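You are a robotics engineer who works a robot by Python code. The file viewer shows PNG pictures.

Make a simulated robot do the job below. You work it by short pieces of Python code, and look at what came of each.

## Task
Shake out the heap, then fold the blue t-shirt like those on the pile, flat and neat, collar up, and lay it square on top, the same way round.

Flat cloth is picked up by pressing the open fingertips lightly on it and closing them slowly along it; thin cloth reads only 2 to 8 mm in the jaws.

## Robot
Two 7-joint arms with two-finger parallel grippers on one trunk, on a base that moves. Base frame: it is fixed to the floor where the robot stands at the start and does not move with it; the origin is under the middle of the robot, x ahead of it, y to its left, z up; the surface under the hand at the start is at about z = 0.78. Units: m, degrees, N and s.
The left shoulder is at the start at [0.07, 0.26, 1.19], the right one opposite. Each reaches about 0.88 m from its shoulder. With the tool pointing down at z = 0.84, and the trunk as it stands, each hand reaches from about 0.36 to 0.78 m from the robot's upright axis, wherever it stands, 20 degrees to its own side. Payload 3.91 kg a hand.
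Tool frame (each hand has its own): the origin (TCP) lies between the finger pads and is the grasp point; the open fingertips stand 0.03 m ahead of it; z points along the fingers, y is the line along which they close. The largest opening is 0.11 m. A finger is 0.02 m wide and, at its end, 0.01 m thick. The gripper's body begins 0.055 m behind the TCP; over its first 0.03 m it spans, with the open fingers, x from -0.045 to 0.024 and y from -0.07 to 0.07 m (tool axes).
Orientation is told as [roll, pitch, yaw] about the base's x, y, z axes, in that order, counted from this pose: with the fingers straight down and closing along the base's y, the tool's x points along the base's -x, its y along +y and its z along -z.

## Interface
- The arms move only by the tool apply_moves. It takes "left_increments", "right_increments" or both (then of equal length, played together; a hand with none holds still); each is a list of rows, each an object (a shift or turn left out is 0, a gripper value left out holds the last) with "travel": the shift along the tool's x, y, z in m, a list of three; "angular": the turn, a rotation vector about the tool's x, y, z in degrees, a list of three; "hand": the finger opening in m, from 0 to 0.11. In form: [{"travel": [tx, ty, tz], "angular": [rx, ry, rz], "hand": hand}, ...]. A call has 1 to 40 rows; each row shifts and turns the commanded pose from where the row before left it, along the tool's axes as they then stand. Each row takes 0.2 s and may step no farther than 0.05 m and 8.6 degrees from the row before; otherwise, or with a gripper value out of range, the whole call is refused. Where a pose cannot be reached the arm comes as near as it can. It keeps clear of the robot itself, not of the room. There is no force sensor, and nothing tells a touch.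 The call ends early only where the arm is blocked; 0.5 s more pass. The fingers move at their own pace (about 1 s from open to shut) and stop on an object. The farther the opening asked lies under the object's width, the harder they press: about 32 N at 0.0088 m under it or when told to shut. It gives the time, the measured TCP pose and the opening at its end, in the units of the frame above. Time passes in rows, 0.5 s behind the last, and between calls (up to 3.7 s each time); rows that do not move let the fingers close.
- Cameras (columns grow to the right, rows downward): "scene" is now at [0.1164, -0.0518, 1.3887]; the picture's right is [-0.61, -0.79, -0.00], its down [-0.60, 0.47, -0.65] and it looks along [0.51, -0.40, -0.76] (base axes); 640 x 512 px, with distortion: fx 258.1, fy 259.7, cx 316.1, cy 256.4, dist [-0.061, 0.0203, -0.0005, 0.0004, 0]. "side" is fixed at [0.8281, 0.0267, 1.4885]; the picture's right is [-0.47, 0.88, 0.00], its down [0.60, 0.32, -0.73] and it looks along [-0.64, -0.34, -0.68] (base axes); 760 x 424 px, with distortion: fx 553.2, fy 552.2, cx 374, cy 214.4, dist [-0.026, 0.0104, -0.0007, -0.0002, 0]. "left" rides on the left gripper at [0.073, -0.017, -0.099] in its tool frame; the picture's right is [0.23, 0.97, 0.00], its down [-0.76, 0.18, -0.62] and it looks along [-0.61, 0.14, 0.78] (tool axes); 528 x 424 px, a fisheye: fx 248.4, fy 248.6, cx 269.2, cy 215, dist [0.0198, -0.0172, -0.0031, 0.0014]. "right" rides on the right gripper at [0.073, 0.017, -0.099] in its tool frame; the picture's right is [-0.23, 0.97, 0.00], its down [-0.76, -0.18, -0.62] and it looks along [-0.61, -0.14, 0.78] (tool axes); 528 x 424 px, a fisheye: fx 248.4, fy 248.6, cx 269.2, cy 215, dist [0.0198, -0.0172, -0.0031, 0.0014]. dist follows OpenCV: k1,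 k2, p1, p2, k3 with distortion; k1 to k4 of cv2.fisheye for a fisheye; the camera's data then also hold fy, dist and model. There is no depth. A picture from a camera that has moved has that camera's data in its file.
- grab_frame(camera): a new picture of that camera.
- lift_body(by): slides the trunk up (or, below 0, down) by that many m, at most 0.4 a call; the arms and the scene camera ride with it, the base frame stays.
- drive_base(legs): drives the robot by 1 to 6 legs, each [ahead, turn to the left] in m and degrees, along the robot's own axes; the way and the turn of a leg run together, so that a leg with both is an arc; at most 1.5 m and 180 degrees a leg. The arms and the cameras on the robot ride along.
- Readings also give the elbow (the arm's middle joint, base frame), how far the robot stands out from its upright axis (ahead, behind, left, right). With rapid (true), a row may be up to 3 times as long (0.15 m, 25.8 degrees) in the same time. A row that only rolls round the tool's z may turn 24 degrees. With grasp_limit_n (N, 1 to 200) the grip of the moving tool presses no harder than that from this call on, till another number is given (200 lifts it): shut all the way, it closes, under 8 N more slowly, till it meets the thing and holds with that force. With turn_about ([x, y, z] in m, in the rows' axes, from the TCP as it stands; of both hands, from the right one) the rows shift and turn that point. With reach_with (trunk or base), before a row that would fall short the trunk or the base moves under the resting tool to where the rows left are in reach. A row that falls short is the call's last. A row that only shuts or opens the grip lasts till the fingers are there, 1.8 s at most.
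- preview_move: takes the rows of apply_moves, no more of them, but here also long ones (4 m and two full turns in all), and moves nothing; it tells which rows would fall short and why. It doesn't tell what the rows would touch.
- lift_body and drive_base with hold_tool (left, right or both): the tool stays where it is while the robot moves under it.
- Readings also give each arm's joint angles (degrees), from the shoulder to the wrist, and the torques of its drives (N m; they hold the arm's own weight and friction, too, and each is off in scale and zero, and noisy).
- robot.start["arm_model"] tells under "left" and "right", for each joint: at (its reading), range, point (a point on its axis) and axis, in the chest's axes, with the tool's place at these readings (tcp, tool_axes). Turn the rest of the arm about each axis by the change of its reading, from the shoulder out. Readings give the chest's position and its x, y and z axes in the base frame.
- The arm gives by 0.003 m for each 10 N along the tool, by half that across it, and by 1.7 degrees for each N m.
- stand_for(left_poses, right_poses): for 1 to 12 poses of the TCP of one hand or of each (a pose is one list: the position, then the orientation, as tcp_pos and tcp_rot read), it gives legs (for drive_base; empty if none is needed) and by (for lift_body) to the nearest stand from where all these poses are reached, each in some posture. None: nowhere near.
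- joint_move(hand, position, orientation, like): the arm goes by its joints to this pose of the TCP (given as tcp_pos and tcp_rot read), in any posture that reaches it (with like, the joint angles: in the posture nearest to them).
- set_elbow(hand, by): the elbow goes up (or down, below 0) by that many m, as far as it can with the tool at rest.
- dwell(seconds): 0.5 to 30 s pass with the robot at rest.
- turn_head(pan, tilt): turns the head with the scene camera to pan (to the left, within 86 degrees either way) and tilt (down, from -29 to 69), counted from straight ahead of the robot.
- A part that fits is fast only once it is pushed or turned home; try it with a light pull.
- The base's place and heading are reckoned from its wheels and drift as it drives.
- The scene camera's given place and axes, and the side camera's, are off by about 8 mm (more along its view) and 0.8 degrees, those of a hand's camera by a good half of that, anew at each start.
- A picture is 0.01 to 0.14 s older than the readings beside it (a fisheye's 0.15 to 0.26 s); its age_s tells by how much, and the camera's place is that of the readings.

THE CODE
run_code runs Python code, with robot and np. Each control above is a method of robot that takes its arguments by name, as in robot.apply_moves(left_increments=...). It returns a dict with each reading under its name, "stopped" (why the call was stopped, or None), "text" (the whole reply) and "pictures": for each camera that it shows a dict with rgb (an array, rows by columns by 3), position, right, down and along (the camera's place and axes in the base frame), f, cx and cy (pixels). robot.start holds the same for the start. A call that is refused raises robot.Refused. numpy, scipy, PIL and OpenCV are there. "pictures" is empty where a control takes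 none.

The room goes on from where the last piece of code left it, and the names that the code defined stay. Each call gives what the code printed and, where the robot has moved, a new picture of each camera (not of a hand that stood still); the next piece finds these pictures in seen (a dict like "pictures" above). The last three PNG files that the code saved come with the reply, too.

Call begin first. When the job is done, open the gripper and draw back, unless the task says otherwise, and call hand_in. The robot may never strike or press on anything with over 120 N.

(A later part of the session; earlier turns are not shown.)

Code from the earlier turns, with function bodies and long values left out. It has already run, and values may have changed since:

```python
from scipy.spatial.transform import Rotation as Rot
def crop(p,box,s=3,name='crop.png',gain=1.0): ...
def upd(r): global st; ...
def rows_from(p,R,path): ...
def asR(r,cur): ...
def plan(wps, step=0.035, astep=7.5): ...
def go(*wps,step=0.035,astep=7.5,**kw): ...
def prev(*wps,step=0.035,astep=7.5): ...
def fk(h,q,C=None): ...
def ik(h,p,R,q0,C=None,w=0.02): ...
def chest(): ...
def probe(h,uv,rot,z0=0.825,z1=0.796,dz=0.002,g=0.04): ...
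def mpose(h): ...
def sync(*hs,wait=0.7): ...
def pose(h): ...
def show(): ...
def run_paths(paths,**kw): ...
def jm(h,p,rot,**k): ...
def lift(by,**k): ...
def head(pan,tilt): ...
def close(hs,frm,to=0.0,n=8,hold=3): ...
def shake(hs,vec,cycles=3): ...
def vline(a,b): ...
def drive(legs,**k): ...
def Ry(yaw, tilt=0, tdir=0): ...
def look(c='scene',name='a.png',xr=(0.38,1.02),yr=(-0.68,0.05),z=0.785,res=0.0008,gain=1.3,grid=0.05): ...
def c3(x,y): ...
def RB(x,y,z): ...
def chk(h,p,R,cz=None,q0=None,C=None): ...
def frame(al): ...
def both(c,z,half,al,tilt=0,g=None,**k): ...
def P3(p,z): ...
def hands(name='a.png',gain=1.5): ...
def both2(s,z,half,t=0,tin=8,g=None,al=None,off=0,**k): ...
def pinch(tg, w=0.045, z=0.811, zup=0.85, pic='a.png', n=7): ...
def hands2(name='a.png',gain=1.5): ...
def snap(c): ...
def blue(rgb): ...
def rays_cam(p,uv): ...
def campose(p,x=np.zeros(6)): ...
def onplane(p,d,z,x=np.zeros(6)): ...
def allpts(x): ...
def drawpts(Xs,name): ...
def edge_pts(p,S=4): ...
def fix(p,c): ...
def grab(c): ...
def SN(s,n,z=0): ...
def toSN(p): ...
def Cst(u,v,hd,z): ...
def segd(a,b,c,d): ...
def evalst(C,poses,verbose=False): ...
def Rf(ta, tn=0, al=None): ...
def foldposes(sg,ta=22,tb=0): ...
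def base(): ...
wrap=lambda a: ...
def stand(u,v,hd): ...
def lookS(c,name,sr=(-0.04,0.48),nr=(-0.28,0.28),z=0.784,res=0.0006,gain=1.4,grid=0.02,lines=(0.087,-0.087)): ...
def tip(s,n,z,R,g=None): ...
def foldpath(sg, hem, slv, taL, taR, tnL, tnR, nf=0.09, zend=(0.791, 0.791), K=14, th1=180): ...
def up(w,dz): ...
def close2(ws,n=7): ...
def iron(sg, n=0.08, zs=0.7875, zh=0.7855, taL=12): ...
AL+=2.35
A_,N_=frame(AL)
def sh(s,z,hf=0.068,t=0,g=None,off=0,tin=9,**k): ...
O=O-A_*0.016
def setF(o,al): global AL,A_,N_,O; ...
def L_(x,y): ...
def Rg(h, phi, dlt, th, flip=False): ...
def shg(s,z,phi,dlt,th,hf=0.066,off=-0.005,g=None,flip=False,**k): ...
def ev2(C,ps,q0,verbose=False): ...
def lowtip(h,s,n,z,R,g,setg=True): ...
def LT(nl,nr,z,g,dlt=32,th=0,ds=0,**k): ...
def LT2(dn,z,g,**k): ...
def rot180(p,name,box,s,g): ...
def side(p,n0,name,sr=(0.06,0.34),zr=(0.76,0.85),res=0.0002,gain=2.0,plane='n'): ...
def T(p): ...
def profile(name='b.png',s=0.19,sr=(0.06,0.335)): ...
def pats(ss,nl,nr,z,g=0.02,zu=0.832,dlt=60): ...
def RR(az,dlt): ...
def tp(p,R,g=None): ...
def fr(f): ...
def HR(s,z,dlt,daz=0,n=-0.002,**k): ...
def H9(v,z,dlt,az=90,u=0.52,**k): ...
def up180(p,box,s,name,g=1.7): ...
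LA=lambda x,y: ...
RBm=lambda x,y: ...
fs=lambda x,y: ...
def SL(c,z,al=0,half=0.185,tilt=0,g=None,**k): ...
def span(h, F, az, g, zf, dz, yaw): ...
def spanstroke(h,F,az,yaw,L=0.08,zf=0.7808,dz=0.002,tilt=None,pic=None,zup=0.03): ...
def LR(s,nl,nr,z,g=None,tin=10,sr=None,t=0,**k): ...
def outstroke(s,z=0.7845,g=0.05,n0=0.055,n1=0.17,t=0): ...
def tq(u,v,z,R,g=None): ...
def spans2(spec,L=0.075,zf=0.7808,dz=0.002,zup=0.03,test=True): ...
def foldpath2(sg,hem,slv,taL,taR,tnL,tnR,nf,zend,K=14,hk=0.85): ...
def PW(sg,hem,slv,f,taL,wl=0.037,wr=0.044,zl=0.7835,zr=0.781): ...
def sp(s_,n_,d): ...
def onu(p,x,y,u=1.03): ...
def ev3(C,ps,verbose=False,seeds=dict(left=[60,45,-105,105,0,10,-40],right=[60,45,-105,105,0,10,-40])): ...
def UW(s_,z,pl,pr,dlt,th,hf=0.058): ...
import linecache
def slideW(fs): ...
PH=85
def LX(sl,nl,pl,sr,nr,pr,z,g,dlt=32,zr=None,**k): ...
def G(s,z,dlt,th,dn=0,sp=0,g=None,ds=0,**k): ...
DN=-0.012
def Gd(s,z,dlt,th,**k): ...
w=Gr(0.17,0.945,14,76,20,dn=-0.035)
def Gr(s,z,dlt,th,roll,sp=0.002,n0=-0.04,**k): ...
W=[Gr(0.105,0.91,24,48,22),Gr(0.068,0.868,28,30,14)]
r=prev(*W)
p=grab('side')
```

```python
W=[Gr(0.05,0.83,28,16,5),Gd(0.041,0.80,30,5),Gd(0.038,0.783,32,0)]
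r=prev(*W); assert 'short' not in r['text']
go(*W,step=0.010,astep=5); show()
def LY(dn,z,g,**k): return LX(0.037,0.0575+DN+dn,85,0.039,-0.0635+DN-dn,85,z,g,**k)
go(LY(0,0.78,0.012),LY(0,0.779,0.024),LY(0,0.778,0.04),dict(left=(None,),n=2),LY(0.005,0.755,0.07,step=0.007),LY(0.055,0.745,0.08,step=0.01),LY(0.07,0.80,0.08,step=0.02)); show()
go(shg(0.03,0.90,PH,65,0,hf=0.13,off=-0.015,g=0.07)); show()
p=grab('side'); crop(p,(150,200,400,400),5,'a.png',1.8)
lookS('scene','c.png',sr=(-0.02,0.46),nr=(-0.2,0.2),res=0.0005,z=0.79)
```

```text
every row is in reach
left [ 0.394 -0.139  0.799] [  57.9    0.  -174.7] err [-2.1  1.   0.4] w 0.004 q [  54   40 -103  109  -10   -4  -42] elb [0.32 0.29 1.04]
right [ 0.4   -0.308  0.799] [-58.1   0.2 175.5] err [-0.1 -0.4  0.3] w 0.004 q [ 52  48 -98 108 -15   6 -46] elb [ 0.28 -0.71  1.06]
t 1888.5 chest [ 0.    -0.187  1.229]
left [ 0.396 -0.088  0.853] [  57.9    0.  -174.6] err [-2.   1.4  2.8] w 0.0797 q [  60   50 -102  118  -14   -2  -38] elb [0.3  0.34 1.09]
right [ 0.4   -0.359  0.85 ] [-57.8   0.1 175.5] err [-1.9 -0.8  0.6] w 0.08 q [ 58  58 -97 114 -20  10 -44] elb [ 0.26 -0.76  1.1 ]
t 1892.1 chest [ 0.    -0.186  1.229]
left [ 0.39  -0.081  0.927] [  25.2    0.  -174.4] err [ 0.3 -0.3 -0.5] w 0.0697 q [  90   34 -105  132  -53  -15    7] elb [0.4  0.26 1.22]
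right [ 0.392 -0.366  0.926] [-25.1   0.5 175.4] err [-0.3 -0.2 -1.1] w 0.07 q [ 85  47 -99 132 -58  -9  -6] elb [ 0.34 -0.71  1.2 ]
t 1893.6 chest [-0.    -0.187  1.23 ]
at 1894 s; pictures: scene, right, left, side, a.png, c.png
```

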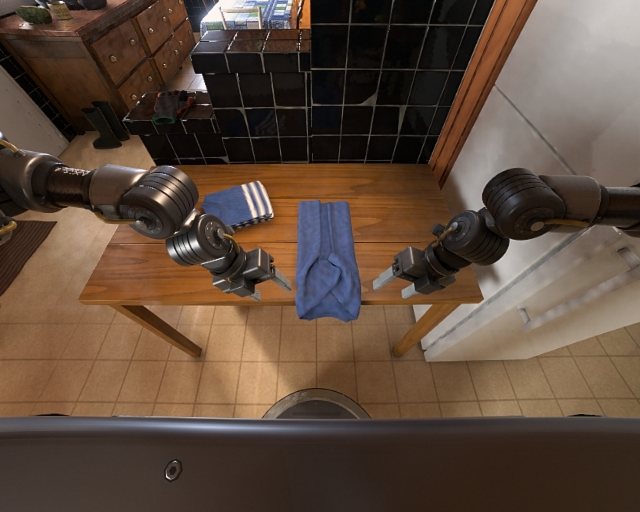

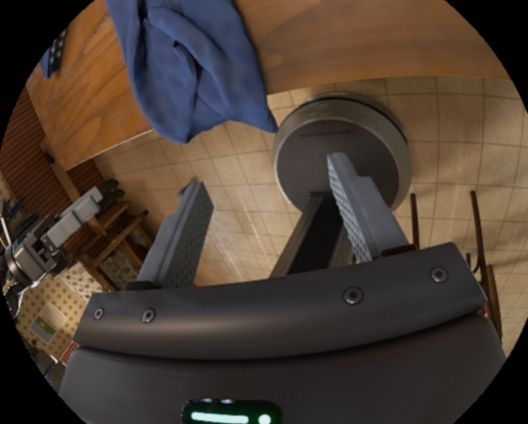

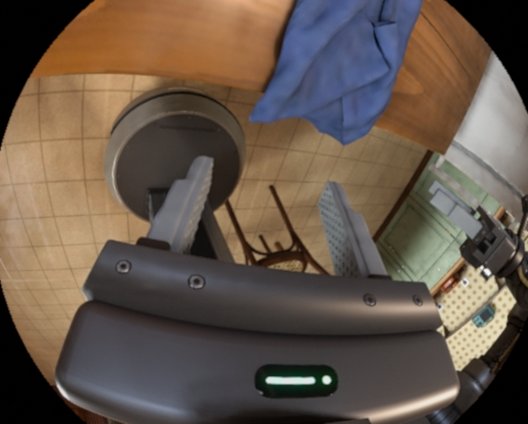

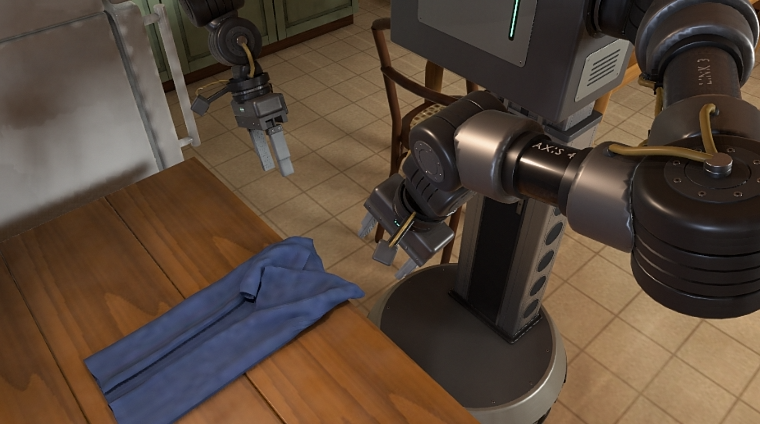

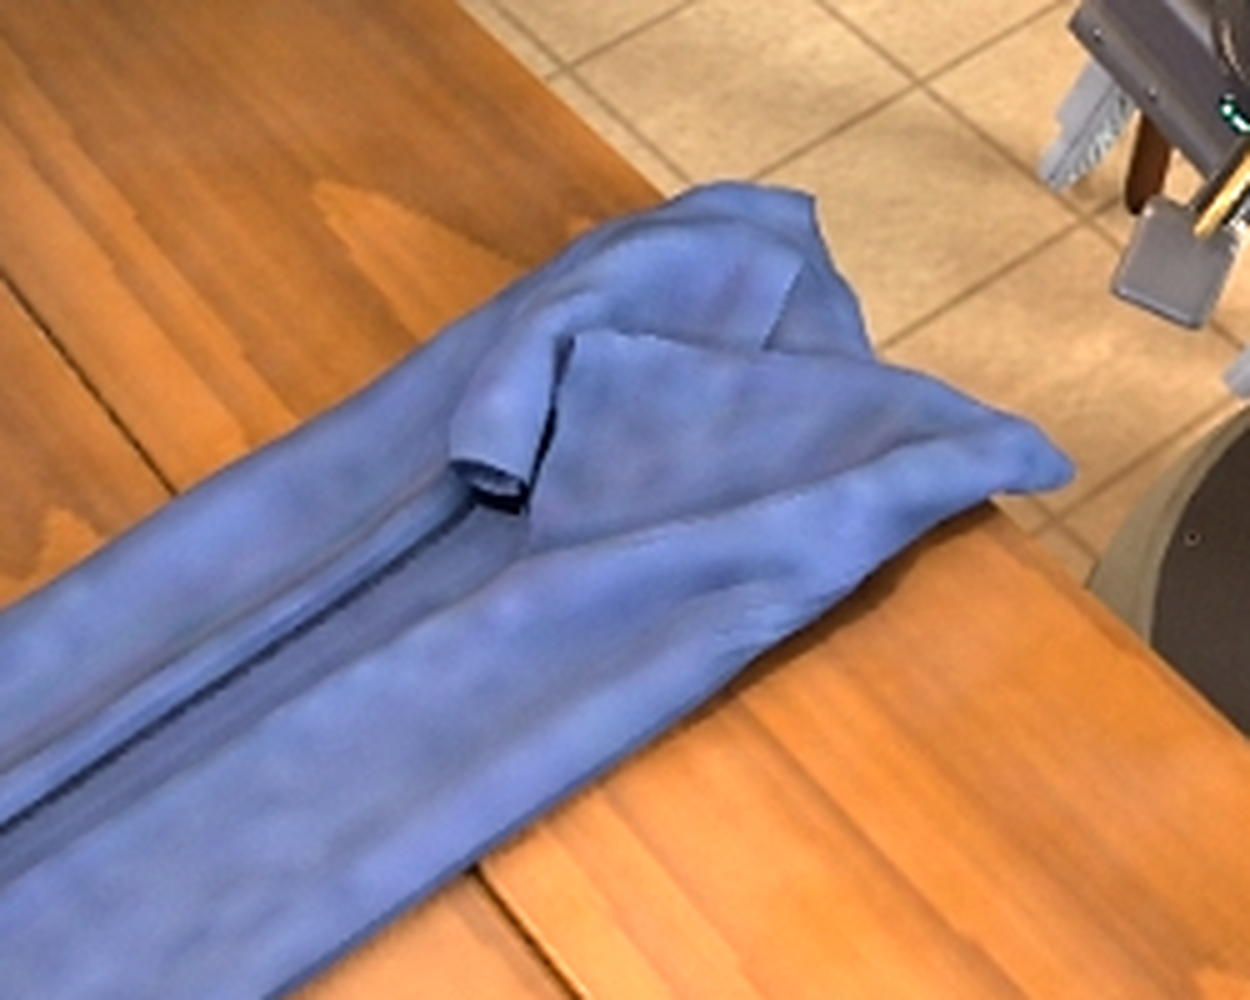

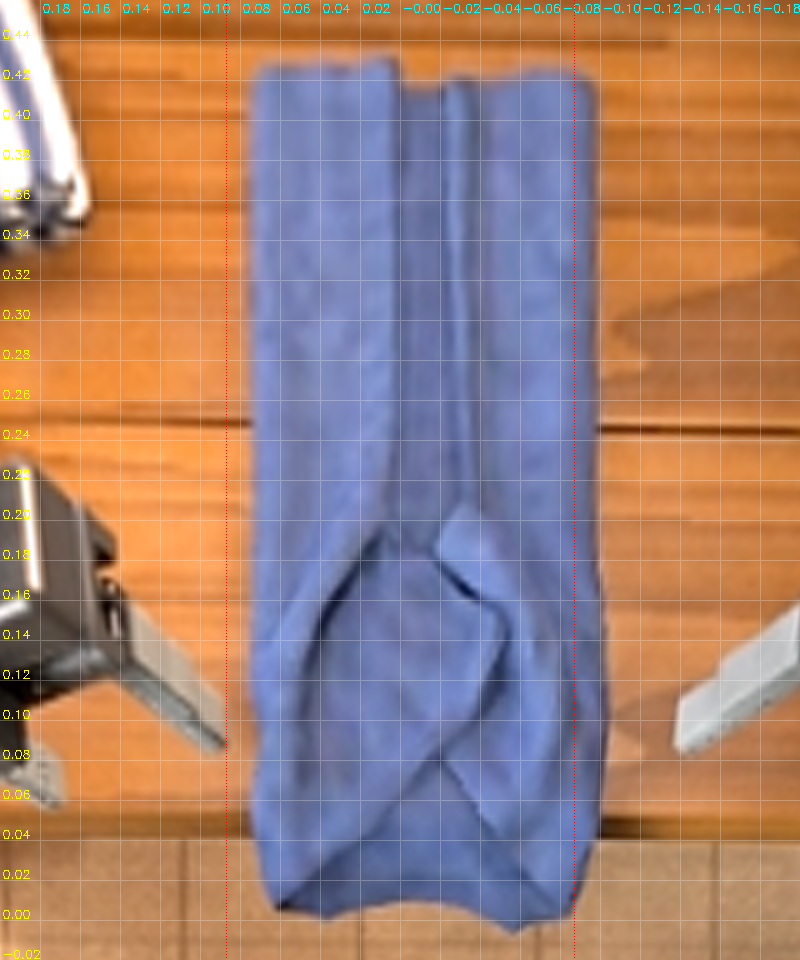

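```python
n_=1
while linecache.getlines('code%d'%n_) or linecache.getlines('code%d'%(n_+1)): n_+=1
print(n_)
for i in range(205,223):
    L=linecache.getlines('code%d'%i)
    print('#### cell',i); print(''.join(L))
```

```text
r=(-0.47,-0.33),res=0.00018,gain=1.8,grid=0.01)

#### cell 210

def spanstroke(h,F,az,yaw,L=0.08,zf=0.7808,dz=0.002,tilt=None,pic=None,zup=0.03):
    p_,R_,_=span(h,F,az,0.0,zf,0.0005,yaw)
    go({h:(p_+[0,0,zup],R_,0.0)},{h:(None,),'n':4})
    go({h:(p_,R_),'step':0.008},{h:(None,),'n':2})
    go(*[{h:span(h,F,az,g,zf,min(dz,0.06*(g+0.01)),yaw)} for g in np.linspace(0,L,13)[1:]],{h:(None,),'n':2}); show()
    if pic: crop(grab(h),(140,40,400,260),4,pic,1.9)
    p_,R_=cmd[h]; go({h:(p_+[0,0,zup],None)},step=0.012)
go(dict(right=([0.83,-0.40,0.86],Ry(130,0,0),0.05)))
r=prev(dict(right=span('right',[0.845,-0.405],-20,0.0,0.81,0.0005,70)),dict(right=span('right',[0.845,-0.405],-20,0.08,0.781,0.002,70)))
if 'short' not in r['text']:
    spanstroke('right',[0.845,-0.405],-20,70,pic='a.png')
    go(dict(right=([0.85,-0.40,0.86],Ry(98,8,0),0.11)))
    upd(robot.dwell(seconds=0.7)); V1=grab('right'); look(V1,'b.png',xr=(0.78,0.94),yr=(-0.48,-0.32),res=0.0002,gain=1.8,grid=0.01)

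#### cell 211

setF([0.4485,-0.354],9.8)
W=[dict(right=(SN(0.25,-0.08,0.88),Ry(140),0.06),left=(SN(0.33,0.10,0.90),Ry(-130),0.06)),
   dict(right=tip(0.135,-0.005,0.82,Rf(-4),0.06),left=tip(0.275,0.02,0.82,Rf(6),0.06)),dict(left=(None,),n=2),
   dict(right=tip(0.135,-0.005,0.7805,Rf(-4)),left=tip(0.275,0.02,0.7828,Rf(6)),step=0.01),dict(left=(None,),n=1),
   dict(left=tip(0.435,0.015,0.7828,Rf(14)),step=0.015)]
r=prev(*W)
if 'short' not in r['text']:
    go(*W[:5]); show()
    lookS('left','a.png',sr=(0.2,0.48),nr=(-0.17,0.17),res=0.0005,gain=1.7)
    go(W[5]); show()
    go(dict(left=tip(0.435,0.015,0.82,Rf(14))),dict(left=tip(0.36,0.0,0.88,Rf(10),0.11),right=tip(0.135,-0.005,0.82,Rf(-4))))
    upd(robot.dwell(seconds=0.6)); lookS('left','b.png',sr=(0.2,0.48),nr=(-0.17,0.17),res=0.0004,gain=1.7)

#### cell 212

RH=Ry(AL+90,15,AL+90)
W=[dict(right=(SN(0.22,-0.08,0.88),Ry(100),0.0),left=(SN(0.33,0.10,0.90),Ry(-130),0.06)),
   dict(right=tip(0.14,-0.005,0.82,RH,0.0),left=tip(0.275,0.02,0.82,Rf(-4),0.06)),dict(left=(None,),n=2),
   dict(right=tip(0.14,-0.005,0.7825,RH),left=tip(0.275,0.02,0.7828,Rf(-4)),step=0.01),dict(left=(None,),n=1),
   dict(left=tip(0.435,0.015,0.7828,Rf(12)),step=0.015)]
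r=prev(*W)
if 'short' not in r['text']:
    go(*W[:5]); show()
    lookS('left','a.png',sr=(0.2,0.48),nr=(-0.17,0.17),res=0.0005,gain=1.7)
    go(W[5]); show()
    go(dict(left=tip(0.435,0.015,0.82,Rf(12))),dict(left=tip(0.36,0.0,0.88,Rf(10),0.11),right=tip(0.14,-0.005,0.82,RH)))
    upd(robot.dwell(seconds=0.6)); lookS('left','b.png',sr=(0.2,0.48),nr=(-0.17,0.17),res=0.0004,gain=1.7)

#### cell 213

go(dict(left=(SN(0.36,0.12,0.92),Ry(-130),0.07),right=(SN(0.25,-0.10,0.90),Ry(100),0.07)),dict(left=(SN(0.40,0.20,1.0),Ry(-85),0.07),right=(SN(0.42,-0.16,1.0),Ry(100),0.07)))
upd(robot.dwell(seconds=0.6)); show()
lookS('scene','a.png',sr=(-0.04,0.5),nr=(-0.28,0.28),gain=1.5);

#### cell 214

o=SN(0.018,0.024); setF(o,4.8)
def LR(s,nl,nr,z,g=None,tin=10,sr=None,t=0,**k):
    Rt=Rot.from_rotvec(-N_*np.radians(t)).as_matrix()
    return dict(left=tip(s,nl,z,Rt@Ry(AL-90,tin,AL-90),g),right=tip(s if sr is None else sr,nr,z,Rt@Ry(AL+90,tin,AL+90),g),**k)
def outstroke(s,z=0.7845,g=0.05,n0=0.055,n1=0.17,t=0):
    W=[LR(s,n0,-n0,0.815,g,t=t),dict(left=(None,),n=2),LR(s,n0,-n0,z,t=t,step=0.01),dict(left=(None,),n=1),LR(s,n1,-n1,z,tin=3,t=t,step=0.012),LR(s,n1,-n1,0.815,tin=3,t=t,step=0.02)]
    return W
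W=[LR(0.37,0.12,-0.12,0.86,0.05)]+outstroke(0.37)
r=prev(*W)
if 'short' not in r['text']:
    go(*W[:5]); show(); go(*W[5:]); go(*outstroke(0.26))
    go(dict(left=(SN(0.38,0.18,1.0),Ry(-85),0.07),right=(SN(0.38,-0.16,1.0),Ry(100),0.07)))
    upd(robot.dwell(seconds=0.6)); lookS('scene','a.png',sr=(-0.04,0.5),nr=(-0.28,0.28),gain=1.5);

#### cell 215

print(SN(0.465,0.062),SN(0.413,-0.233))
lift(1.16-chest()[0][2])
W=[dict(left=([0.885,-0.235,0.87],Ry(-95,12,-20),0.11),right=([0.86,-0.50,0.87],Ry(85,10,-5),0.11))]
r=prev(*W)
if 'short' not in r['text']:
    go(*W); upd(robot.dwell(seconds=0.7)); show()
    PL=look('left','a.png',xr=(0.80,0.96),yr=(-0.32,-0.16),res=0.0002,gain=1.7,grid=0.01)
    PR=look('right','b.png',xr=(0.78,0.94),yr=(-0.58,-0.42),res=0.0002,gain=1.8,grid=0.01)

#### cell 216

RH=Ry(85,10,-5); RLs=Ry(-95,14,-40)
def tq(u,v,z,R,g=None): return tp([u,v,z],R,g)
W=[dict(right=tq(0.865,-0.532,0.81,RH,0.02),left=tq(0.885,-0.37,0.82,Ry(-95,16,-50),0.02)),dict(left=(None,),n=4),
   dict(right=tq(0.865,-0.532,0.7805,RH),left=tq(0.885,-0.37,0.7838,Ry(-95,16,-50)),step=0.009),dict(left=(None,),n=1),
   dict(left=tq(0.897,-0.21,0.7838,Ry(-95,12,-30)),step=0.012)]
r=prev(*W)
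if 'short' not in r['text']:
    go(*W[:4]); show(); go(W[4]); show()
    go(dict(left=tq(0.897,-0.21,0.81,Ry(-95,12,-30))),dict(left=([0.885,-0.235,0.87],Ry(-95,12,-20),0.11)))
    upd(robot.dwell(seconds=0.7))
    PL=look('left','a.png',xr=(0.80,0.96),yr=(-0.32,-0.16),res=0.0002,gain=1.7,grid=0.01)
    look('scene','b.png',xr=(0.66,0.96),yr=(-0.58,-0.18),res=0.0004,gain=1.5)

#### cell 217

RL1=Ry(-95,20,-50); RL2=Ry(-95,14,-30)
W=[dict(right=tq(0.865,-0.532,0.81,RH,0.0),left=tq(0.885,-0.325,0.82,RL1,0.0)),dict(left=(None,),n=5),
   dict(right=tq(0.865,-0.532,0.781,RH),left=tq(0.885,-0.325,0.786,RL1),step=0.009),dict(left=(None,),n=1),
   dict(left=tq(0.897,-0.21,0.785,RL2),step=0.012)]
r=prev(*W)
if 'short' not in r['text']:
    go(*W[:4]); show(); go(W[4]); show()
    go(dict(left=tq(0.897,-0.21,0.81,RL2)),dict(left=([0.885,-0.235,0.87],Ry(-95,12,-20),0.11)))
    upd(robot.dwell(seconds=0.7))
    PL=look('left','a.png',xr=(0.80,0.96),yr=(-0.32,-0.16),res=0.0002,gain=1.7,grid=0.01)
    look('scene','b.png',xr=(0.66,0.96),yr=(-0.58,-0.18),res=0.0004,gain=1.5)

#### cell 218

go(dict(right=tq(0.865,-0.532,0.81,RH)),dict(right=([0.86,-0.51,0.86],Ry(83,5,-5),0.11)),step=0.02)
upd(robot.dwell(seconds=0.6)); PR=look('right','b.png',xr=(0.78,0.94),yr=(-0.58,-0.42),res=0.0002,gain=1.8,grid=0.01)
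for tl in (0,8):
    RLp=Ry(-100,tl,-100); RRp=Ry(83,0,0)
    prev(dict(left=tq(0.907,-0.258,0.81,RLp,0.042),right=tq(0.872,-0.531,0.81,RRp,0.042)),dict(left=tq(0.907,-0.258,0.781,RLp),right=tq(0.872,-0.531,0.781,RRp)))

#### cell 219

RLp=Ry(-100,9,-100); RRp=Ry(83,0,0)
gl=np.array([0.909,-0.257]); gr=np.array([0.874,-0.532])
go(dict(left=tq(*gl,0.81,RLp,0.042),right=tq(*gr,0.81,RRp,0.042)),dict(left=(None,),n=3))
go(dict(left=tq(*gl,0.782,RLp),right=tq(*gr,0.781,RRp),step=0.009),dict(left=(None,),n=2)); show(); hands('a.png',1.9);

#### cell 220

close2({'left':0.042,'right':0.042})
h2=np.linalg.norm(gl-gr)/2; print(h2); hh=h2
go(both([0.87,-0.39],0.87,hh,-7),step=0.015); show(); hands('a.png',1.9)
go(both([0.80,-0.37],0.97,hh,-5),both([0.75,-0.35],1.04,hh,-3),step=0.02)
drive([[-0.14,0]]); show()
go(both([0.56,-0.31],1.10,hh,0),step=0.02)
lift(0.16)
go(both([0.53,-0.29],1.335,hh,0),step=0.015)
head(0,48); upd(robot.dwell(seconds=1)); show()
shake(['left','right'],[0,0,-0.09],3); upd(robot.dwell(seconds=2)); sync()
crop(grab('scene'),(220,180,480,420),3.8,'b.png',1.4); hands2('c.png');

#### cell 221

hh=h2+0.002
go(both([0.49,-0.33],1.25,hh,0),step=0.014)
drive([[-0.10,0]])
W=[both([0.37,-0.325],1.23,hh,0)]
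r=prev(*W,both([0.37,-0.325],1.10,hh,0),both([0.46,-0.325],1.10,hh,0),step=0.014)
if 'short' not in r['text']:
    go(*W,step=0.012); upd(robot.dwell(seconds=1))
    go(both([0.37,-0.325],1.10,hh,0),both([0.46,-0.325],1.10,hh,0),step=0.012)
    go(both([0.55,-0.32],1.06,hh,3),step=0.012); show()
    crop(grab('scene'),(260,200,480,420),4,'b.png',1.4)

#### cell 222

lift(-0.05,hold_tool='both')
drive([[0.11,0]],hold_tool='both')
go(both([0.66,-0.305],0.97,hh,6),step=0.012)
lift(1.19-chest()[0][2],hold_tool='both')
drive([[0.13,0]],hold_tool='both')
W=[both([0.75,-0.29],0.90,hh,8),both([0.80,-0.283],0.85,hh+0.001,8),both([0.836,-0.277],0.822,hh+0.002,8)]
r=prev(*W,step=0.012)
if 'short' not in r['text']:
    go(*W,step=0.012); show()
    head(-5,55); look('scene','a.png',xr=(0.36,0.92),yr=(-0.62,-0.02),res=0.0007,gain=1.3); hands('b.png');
at 1894 s; pictures: none, as the robot has not moved
```

```python
setF(SN(-0.004,-0.014),AL); print(O,AL)
W=[LR(0.12,0.11,-0.11,0.92,0.06,tin=14),LR(0.295,0.05,-0.05,0.84,0.07,tin=16,t=8),dict(left=(None,),n=1),LR(0.295,0.05,-0.05,0.80,tin=16,t=8),LR(0.295,0.05,-0.05,0.7875,tin=16,t=0,step=0.006,astep=4)]
W=[LR(0.12,0.11,-0.11,0.92,0.06,tin=14),LR(0.295,0.05,-0.05,0.84,0.06,tin=16),dict(left=(None,),n=1),LR(0.295,0.05,-0.05,0.80,tin=16),LR(0.295,0.05,-0.05,0.7875,tin=16,step=0.006)]
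W2=[LR(0.365,0.05,-0.05,0.7875,tin=16,step=0.008),LR(0.365,0.05,-0.05,0.83,tin=16,step=0.012)]
r=prev(*W,*W2)
```

```text
[ 0.358 -0.223  0.   ] 0.5
left hand would fall short: row 29, 30, 31, 32, 33 (row 29: joint 3 at its end (1 is at the shoulder); short by 0.005 m and 0.0 degrees; the last pose is in reach with the trunk moved by -0.05 m; with reach_with the robot looks for a place from which the rows are in reach)
right hand would fall short: row 30, 31, 32, 33 (row 30: joint 3 at its end (1 is at the shoulder); short by 0.004 m and 0.0 degrees; another posture of the arm reaches the last pose; with reach_with the robot looks for a place from which the rows are in reach)
at 1894 s; pictures: scene, side
```

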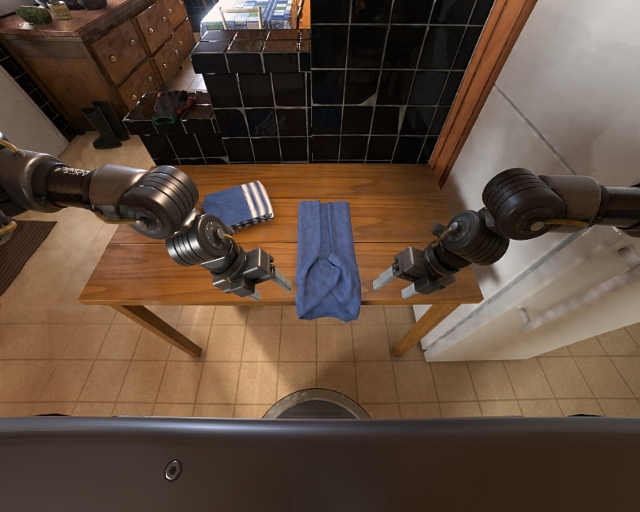

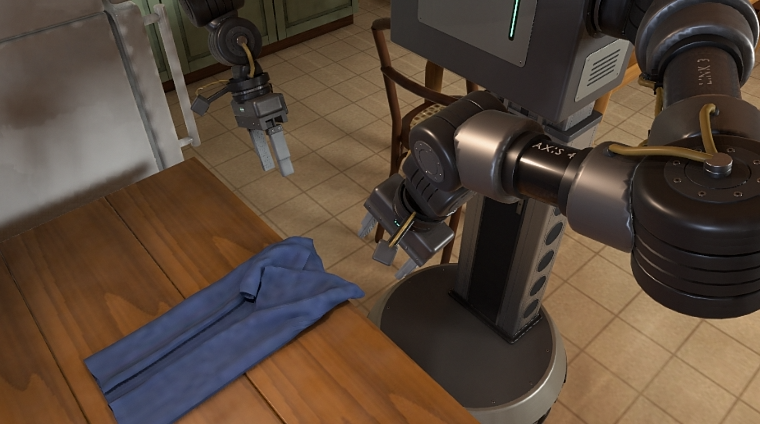

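```python
go(LR(0.18,0.10,-0.10,0.92,0.06,tin=14)); lift(-0.05); r=drive([[0.05,0]]); print(base()); show()
W=[LR(0.295,0.05,-0.05,0.84,0.06,tin=16),dict(left=(None,),n=1),LR(0.295,0.05,-0.05,0.80,tin=16),LR(0.295,0.05,-0.05,0.7875,tin=16,step=0.006)]
r=prev(*W,*W2)
if 'short' not in r['text']:
    go(*W); show(); go(*W2); show()
    go(LR(0.20,0.10,-0.10,0.89,tin=12),dict(left=(None,),n=2))
    a=lookS('left','a.png',sr=(0.04,0.32),nr=(-0.14,0.14),res=0.0003,gain=1.9,z=0.795)
    b=lookS('right','b.png',sr=(0.04,0.32),nr=(-0.14,0.14),res=0.0003,gain=1.9,z=0.795)
    lookS('scene','c.png',sr=(0.04,0.52),nr=(-0.2,0.2),res=0.0005,z=0.79)
```

```text
(np.float64(0.053537434489050406), np.float64(-0.18859404314116243), -0.5)
left [ 0.587 -0.117  0.901] [ -0.2 -14.  -89.8] err [0. 0. 0.] w 0.0597 q [  94   18 -100   94  -67    7   78] elb [0.49 0.16 1.19]
right [ 0.59  -0.33   0.899] [ -0.2 -14.   90.4] err [0. 0. 0.] w 0.0599 q [ 92  27 -96  96 -72   6  69] elb [ 0.47 -0.6   1.18]
t 1901.4 chest [ 0.051 -0.188  1.174]
every row is in reach
left [ 0.653 -0.161  0.816] [  0.1 -16.  -89.4] err [ 0.5  1.  -0.3] w 0.0597 q [  86    7 -105   66  -60   10   62] elb [0.5  0.09 1.14]
right [ 0.651 -0.278  0.817] [  0.2 -16.2  90.5] err [-2.5  0.6  0.2] w 0.0599 q [  84   14 -100   69  -64    8   55] elb [ 0.49 -0.52  1.13]
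t 1903.7 chest [ 0.051 -0.188  1.174]
left [ 0.721 -0.162  0.858] [  0.1 -16.  -89.3] err [-1.6 -0.6 -0.4] w 0.0597 q [  90   -5 -113   36  -63   29   50] elb [0.5  0.01 1.16]
right [ 0.725 -0.279  0.859] [  0.3 -16.2  90.5] err [ 1.6 -0.6  0.4] w 0.0599 q [  89    1 -108   37  -67   27   40] elb [ 0.5  -0.43  1.15]
t 1906.9 chest [ 0.052 -0.189  1.174]
at 1909 s; pictures: scene, right, left, side, a.png, b.png, c.png
```

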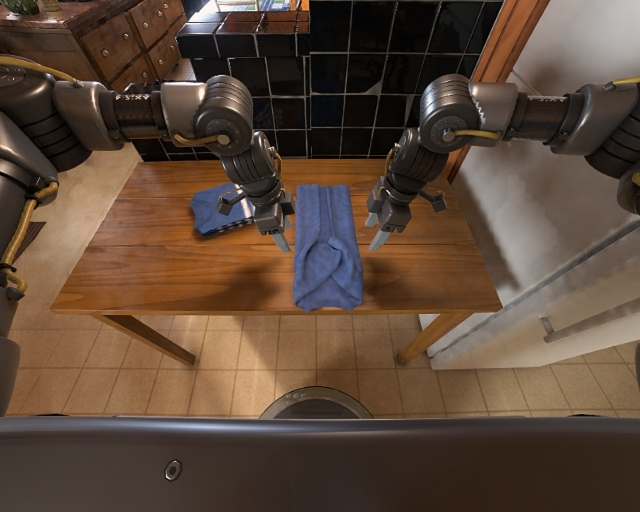

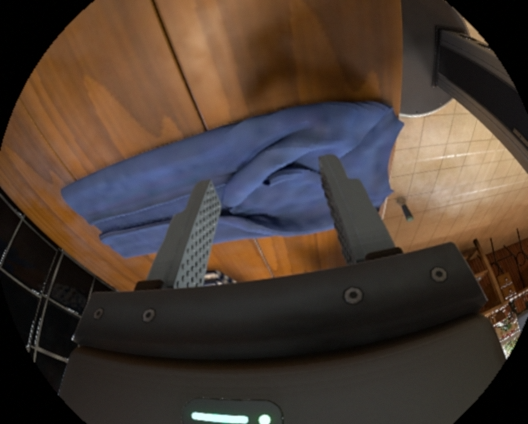

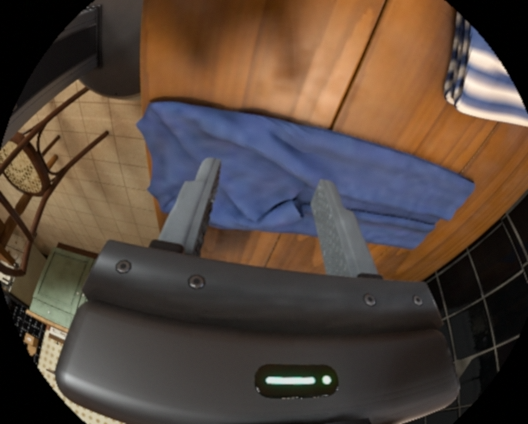

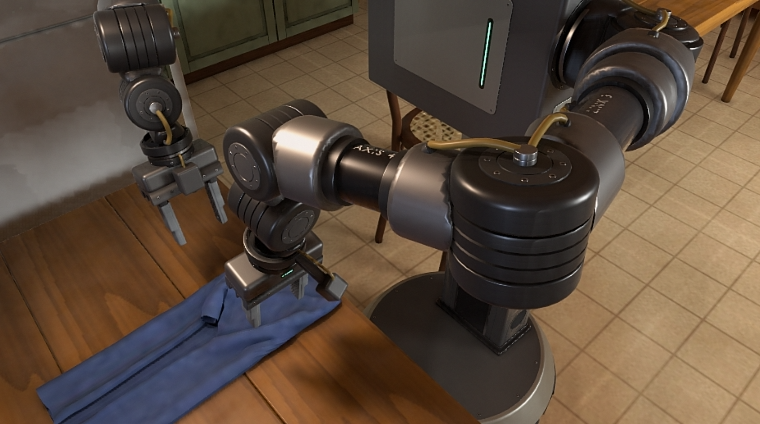

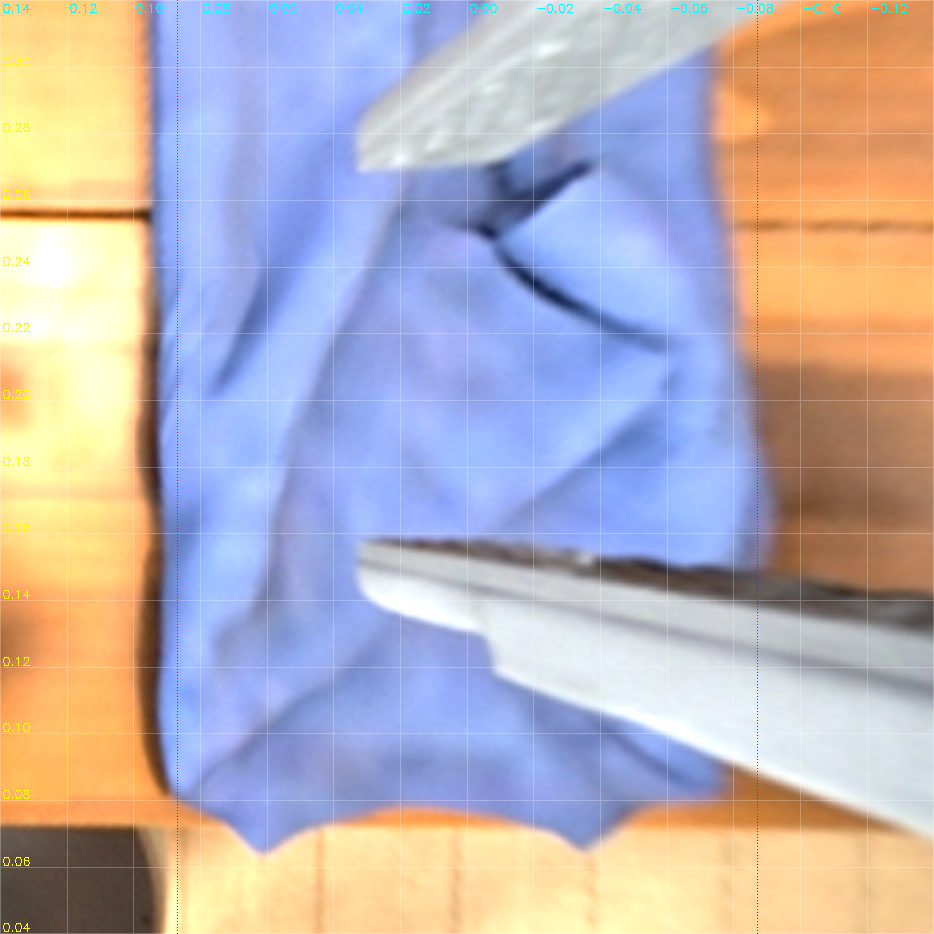

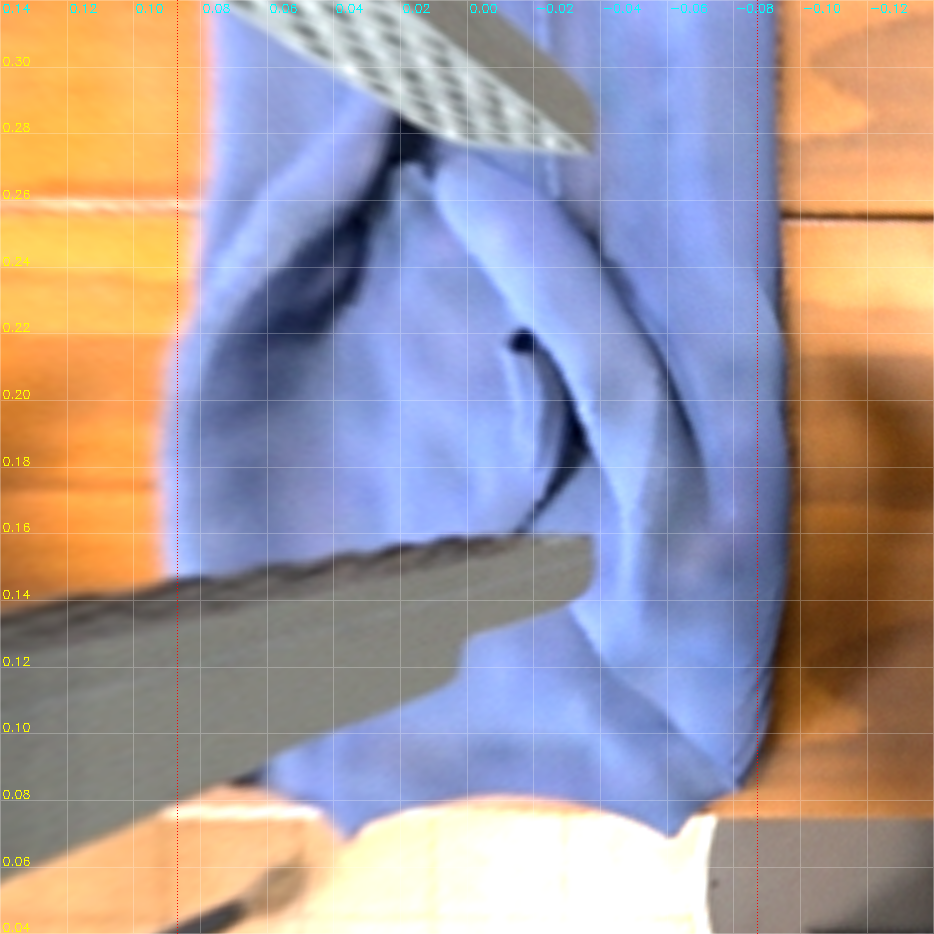

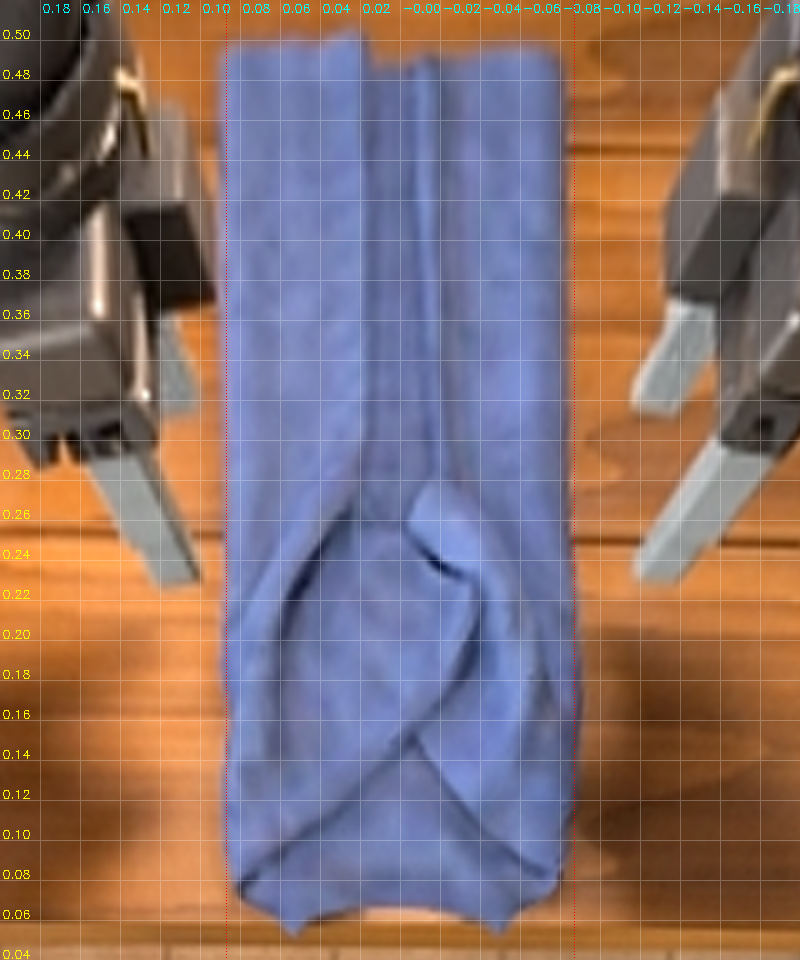

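```python
setF(SN(0.064,0.002),AL); print(O,AL)
RL=Ry(154.5,10,-90)
W=[dict(left=tip(0.13,0.06,0.89,Ry(-150,10,-90),0.04),right=tip(0.14,-0.17,0.88,Ry(AL+90,25,AL+90),0.11)),dict(left=tip(0.122,-0.022,0.85,RL,0.04))]
r=prev(*W)
if 'short' not in r['text']:
    go(*W,dict(left=(None,),n=3)); show()
    a=lookS('left','a.png',sr=(0.04,0.24),nr=(-0.11,0.11),res=0.00022,gain=1.9,z=0.805,grid=0.01)
    b=lookS('right','b.png',sr=(0.04,0.24),nr=(-0.11,0.11),res=0.00022,gain=2.0,z=0.805,grid=0.01)
    print(toSN(a['position']),a['position'][2],toSN(b['position']),b['position'][2])
```

```text
[ 0.422 -0.22   0.   ] 0.5
every row is in reach
left [ 0.542 -0.234  0.879] [  9.2   4.4 154.8] err [-1.8  1.7 -0.4] w 0.0397 q [ 101   -2 -114   91  -55    9  -20] elb [0.5  0.03 1.23]
right [ 0.563 -0.401  0.908] [  0.1 -25.1  90.8] err [-0.6  0.7  0.6] w 0.1099 q [ 92  44 -98 105 -61  12  62] elb [ 0.41 -0.69  1.18]
t 1912.9 chest [ 0.051 -0.188  1.175]
[ 0.199 -0.015] 0.9796957806101115 [ 0.123 -0.284] 0.9583900134328375
at 1913 s; pictures: scene, right, left, side, a.png, b.png
```

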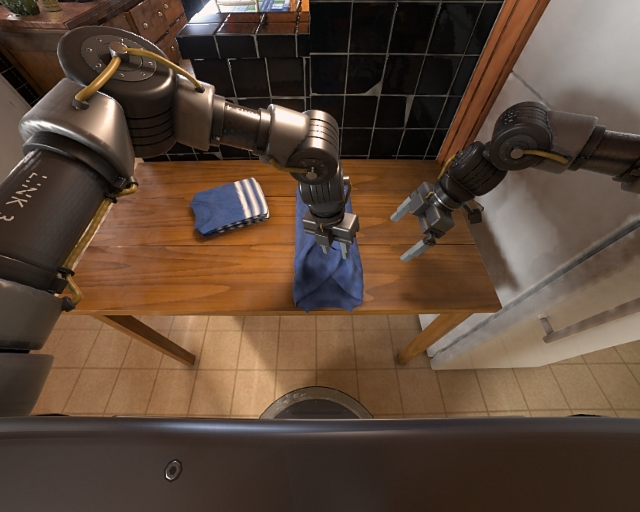

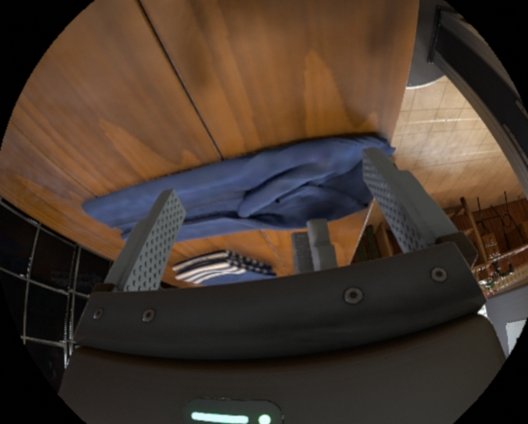

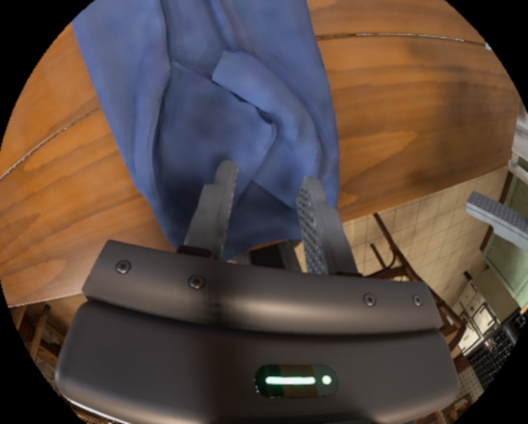

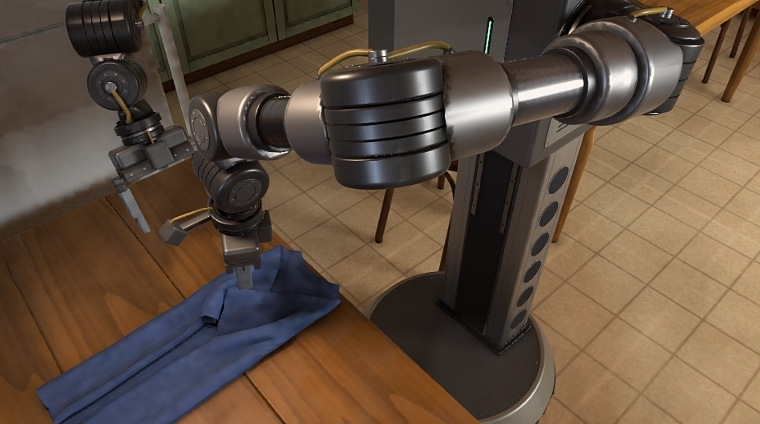

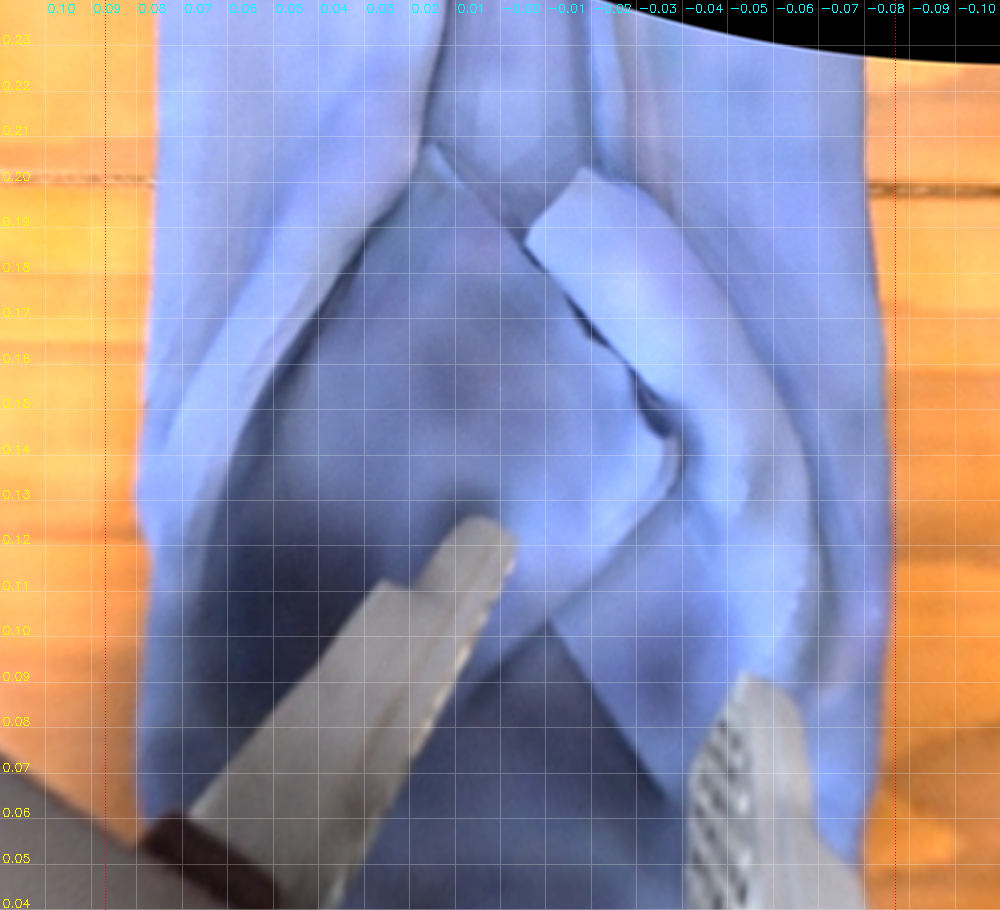

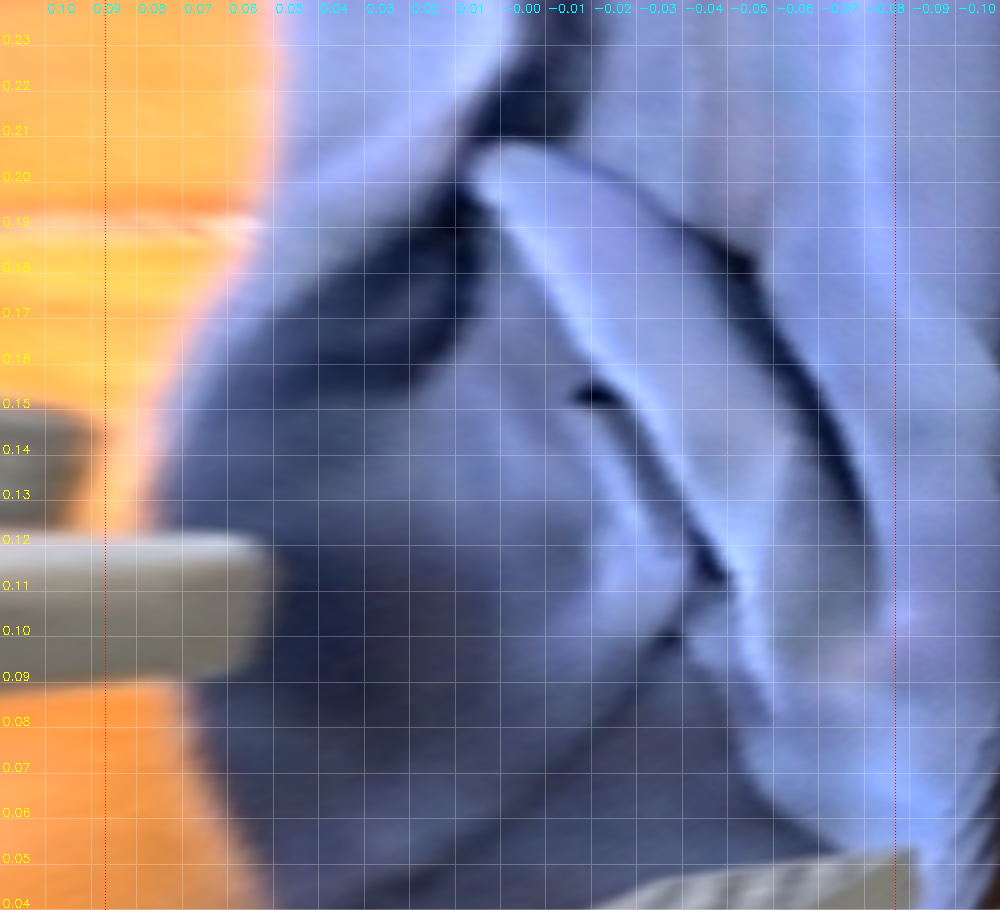

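```python
def oneside(h,F,az,g,z,R):
    # fixed finger's inner face at F (s,n); other finger g away in direction az (frame angle)
    d=np.array([np.cos(np.radians(az)),np.sin(np.radians(az))]); c=np.array(F)+d*g/2
    return tip(c[0],c[1],z,R,float(g))
RL=Ry(140+AL,6,AL-40)
F=(0.1205,-0.0315)
W=[dict(left=oneside('left',F,50,0.032,0.83,RL)),dict(left=(None,),n=2),dict(left=oneside('left',F,50,0.032,0.800,RL),step=0.007),dict(left=(None,),n=2)]
r=prev(*W); assert 'short' not in r['text']
go(*W); show()
crop(grab('left'),(170,70,370,250),5,'a.png',1.9); crop(grab('right'),(220,120,400,250),6,'b.png',2.2)
```

```text
every row is in reach
left [ 0.55  -0.237  0.828] [ -0.2   6.  140.5] err [-0.5 -0.5 -2.2] w 0.0318 q [  98   -9 -122   86  -54    5  -33] elb [ 0.49 -0.02  1.21]
right [ 0.563 -0.401  0.908] [  0.1 -25.1  90.8] err [-0.6  0.5  0.5] w 0.1099 q [ 92  44 -98 105 -61  12  62] elb [ 0.41 -0.69  1.18]
t 1915.4 chest [ 0.051 -0.188  1.175]
at 1915 s; pictures: scene, left, side, a.png, b.png
```

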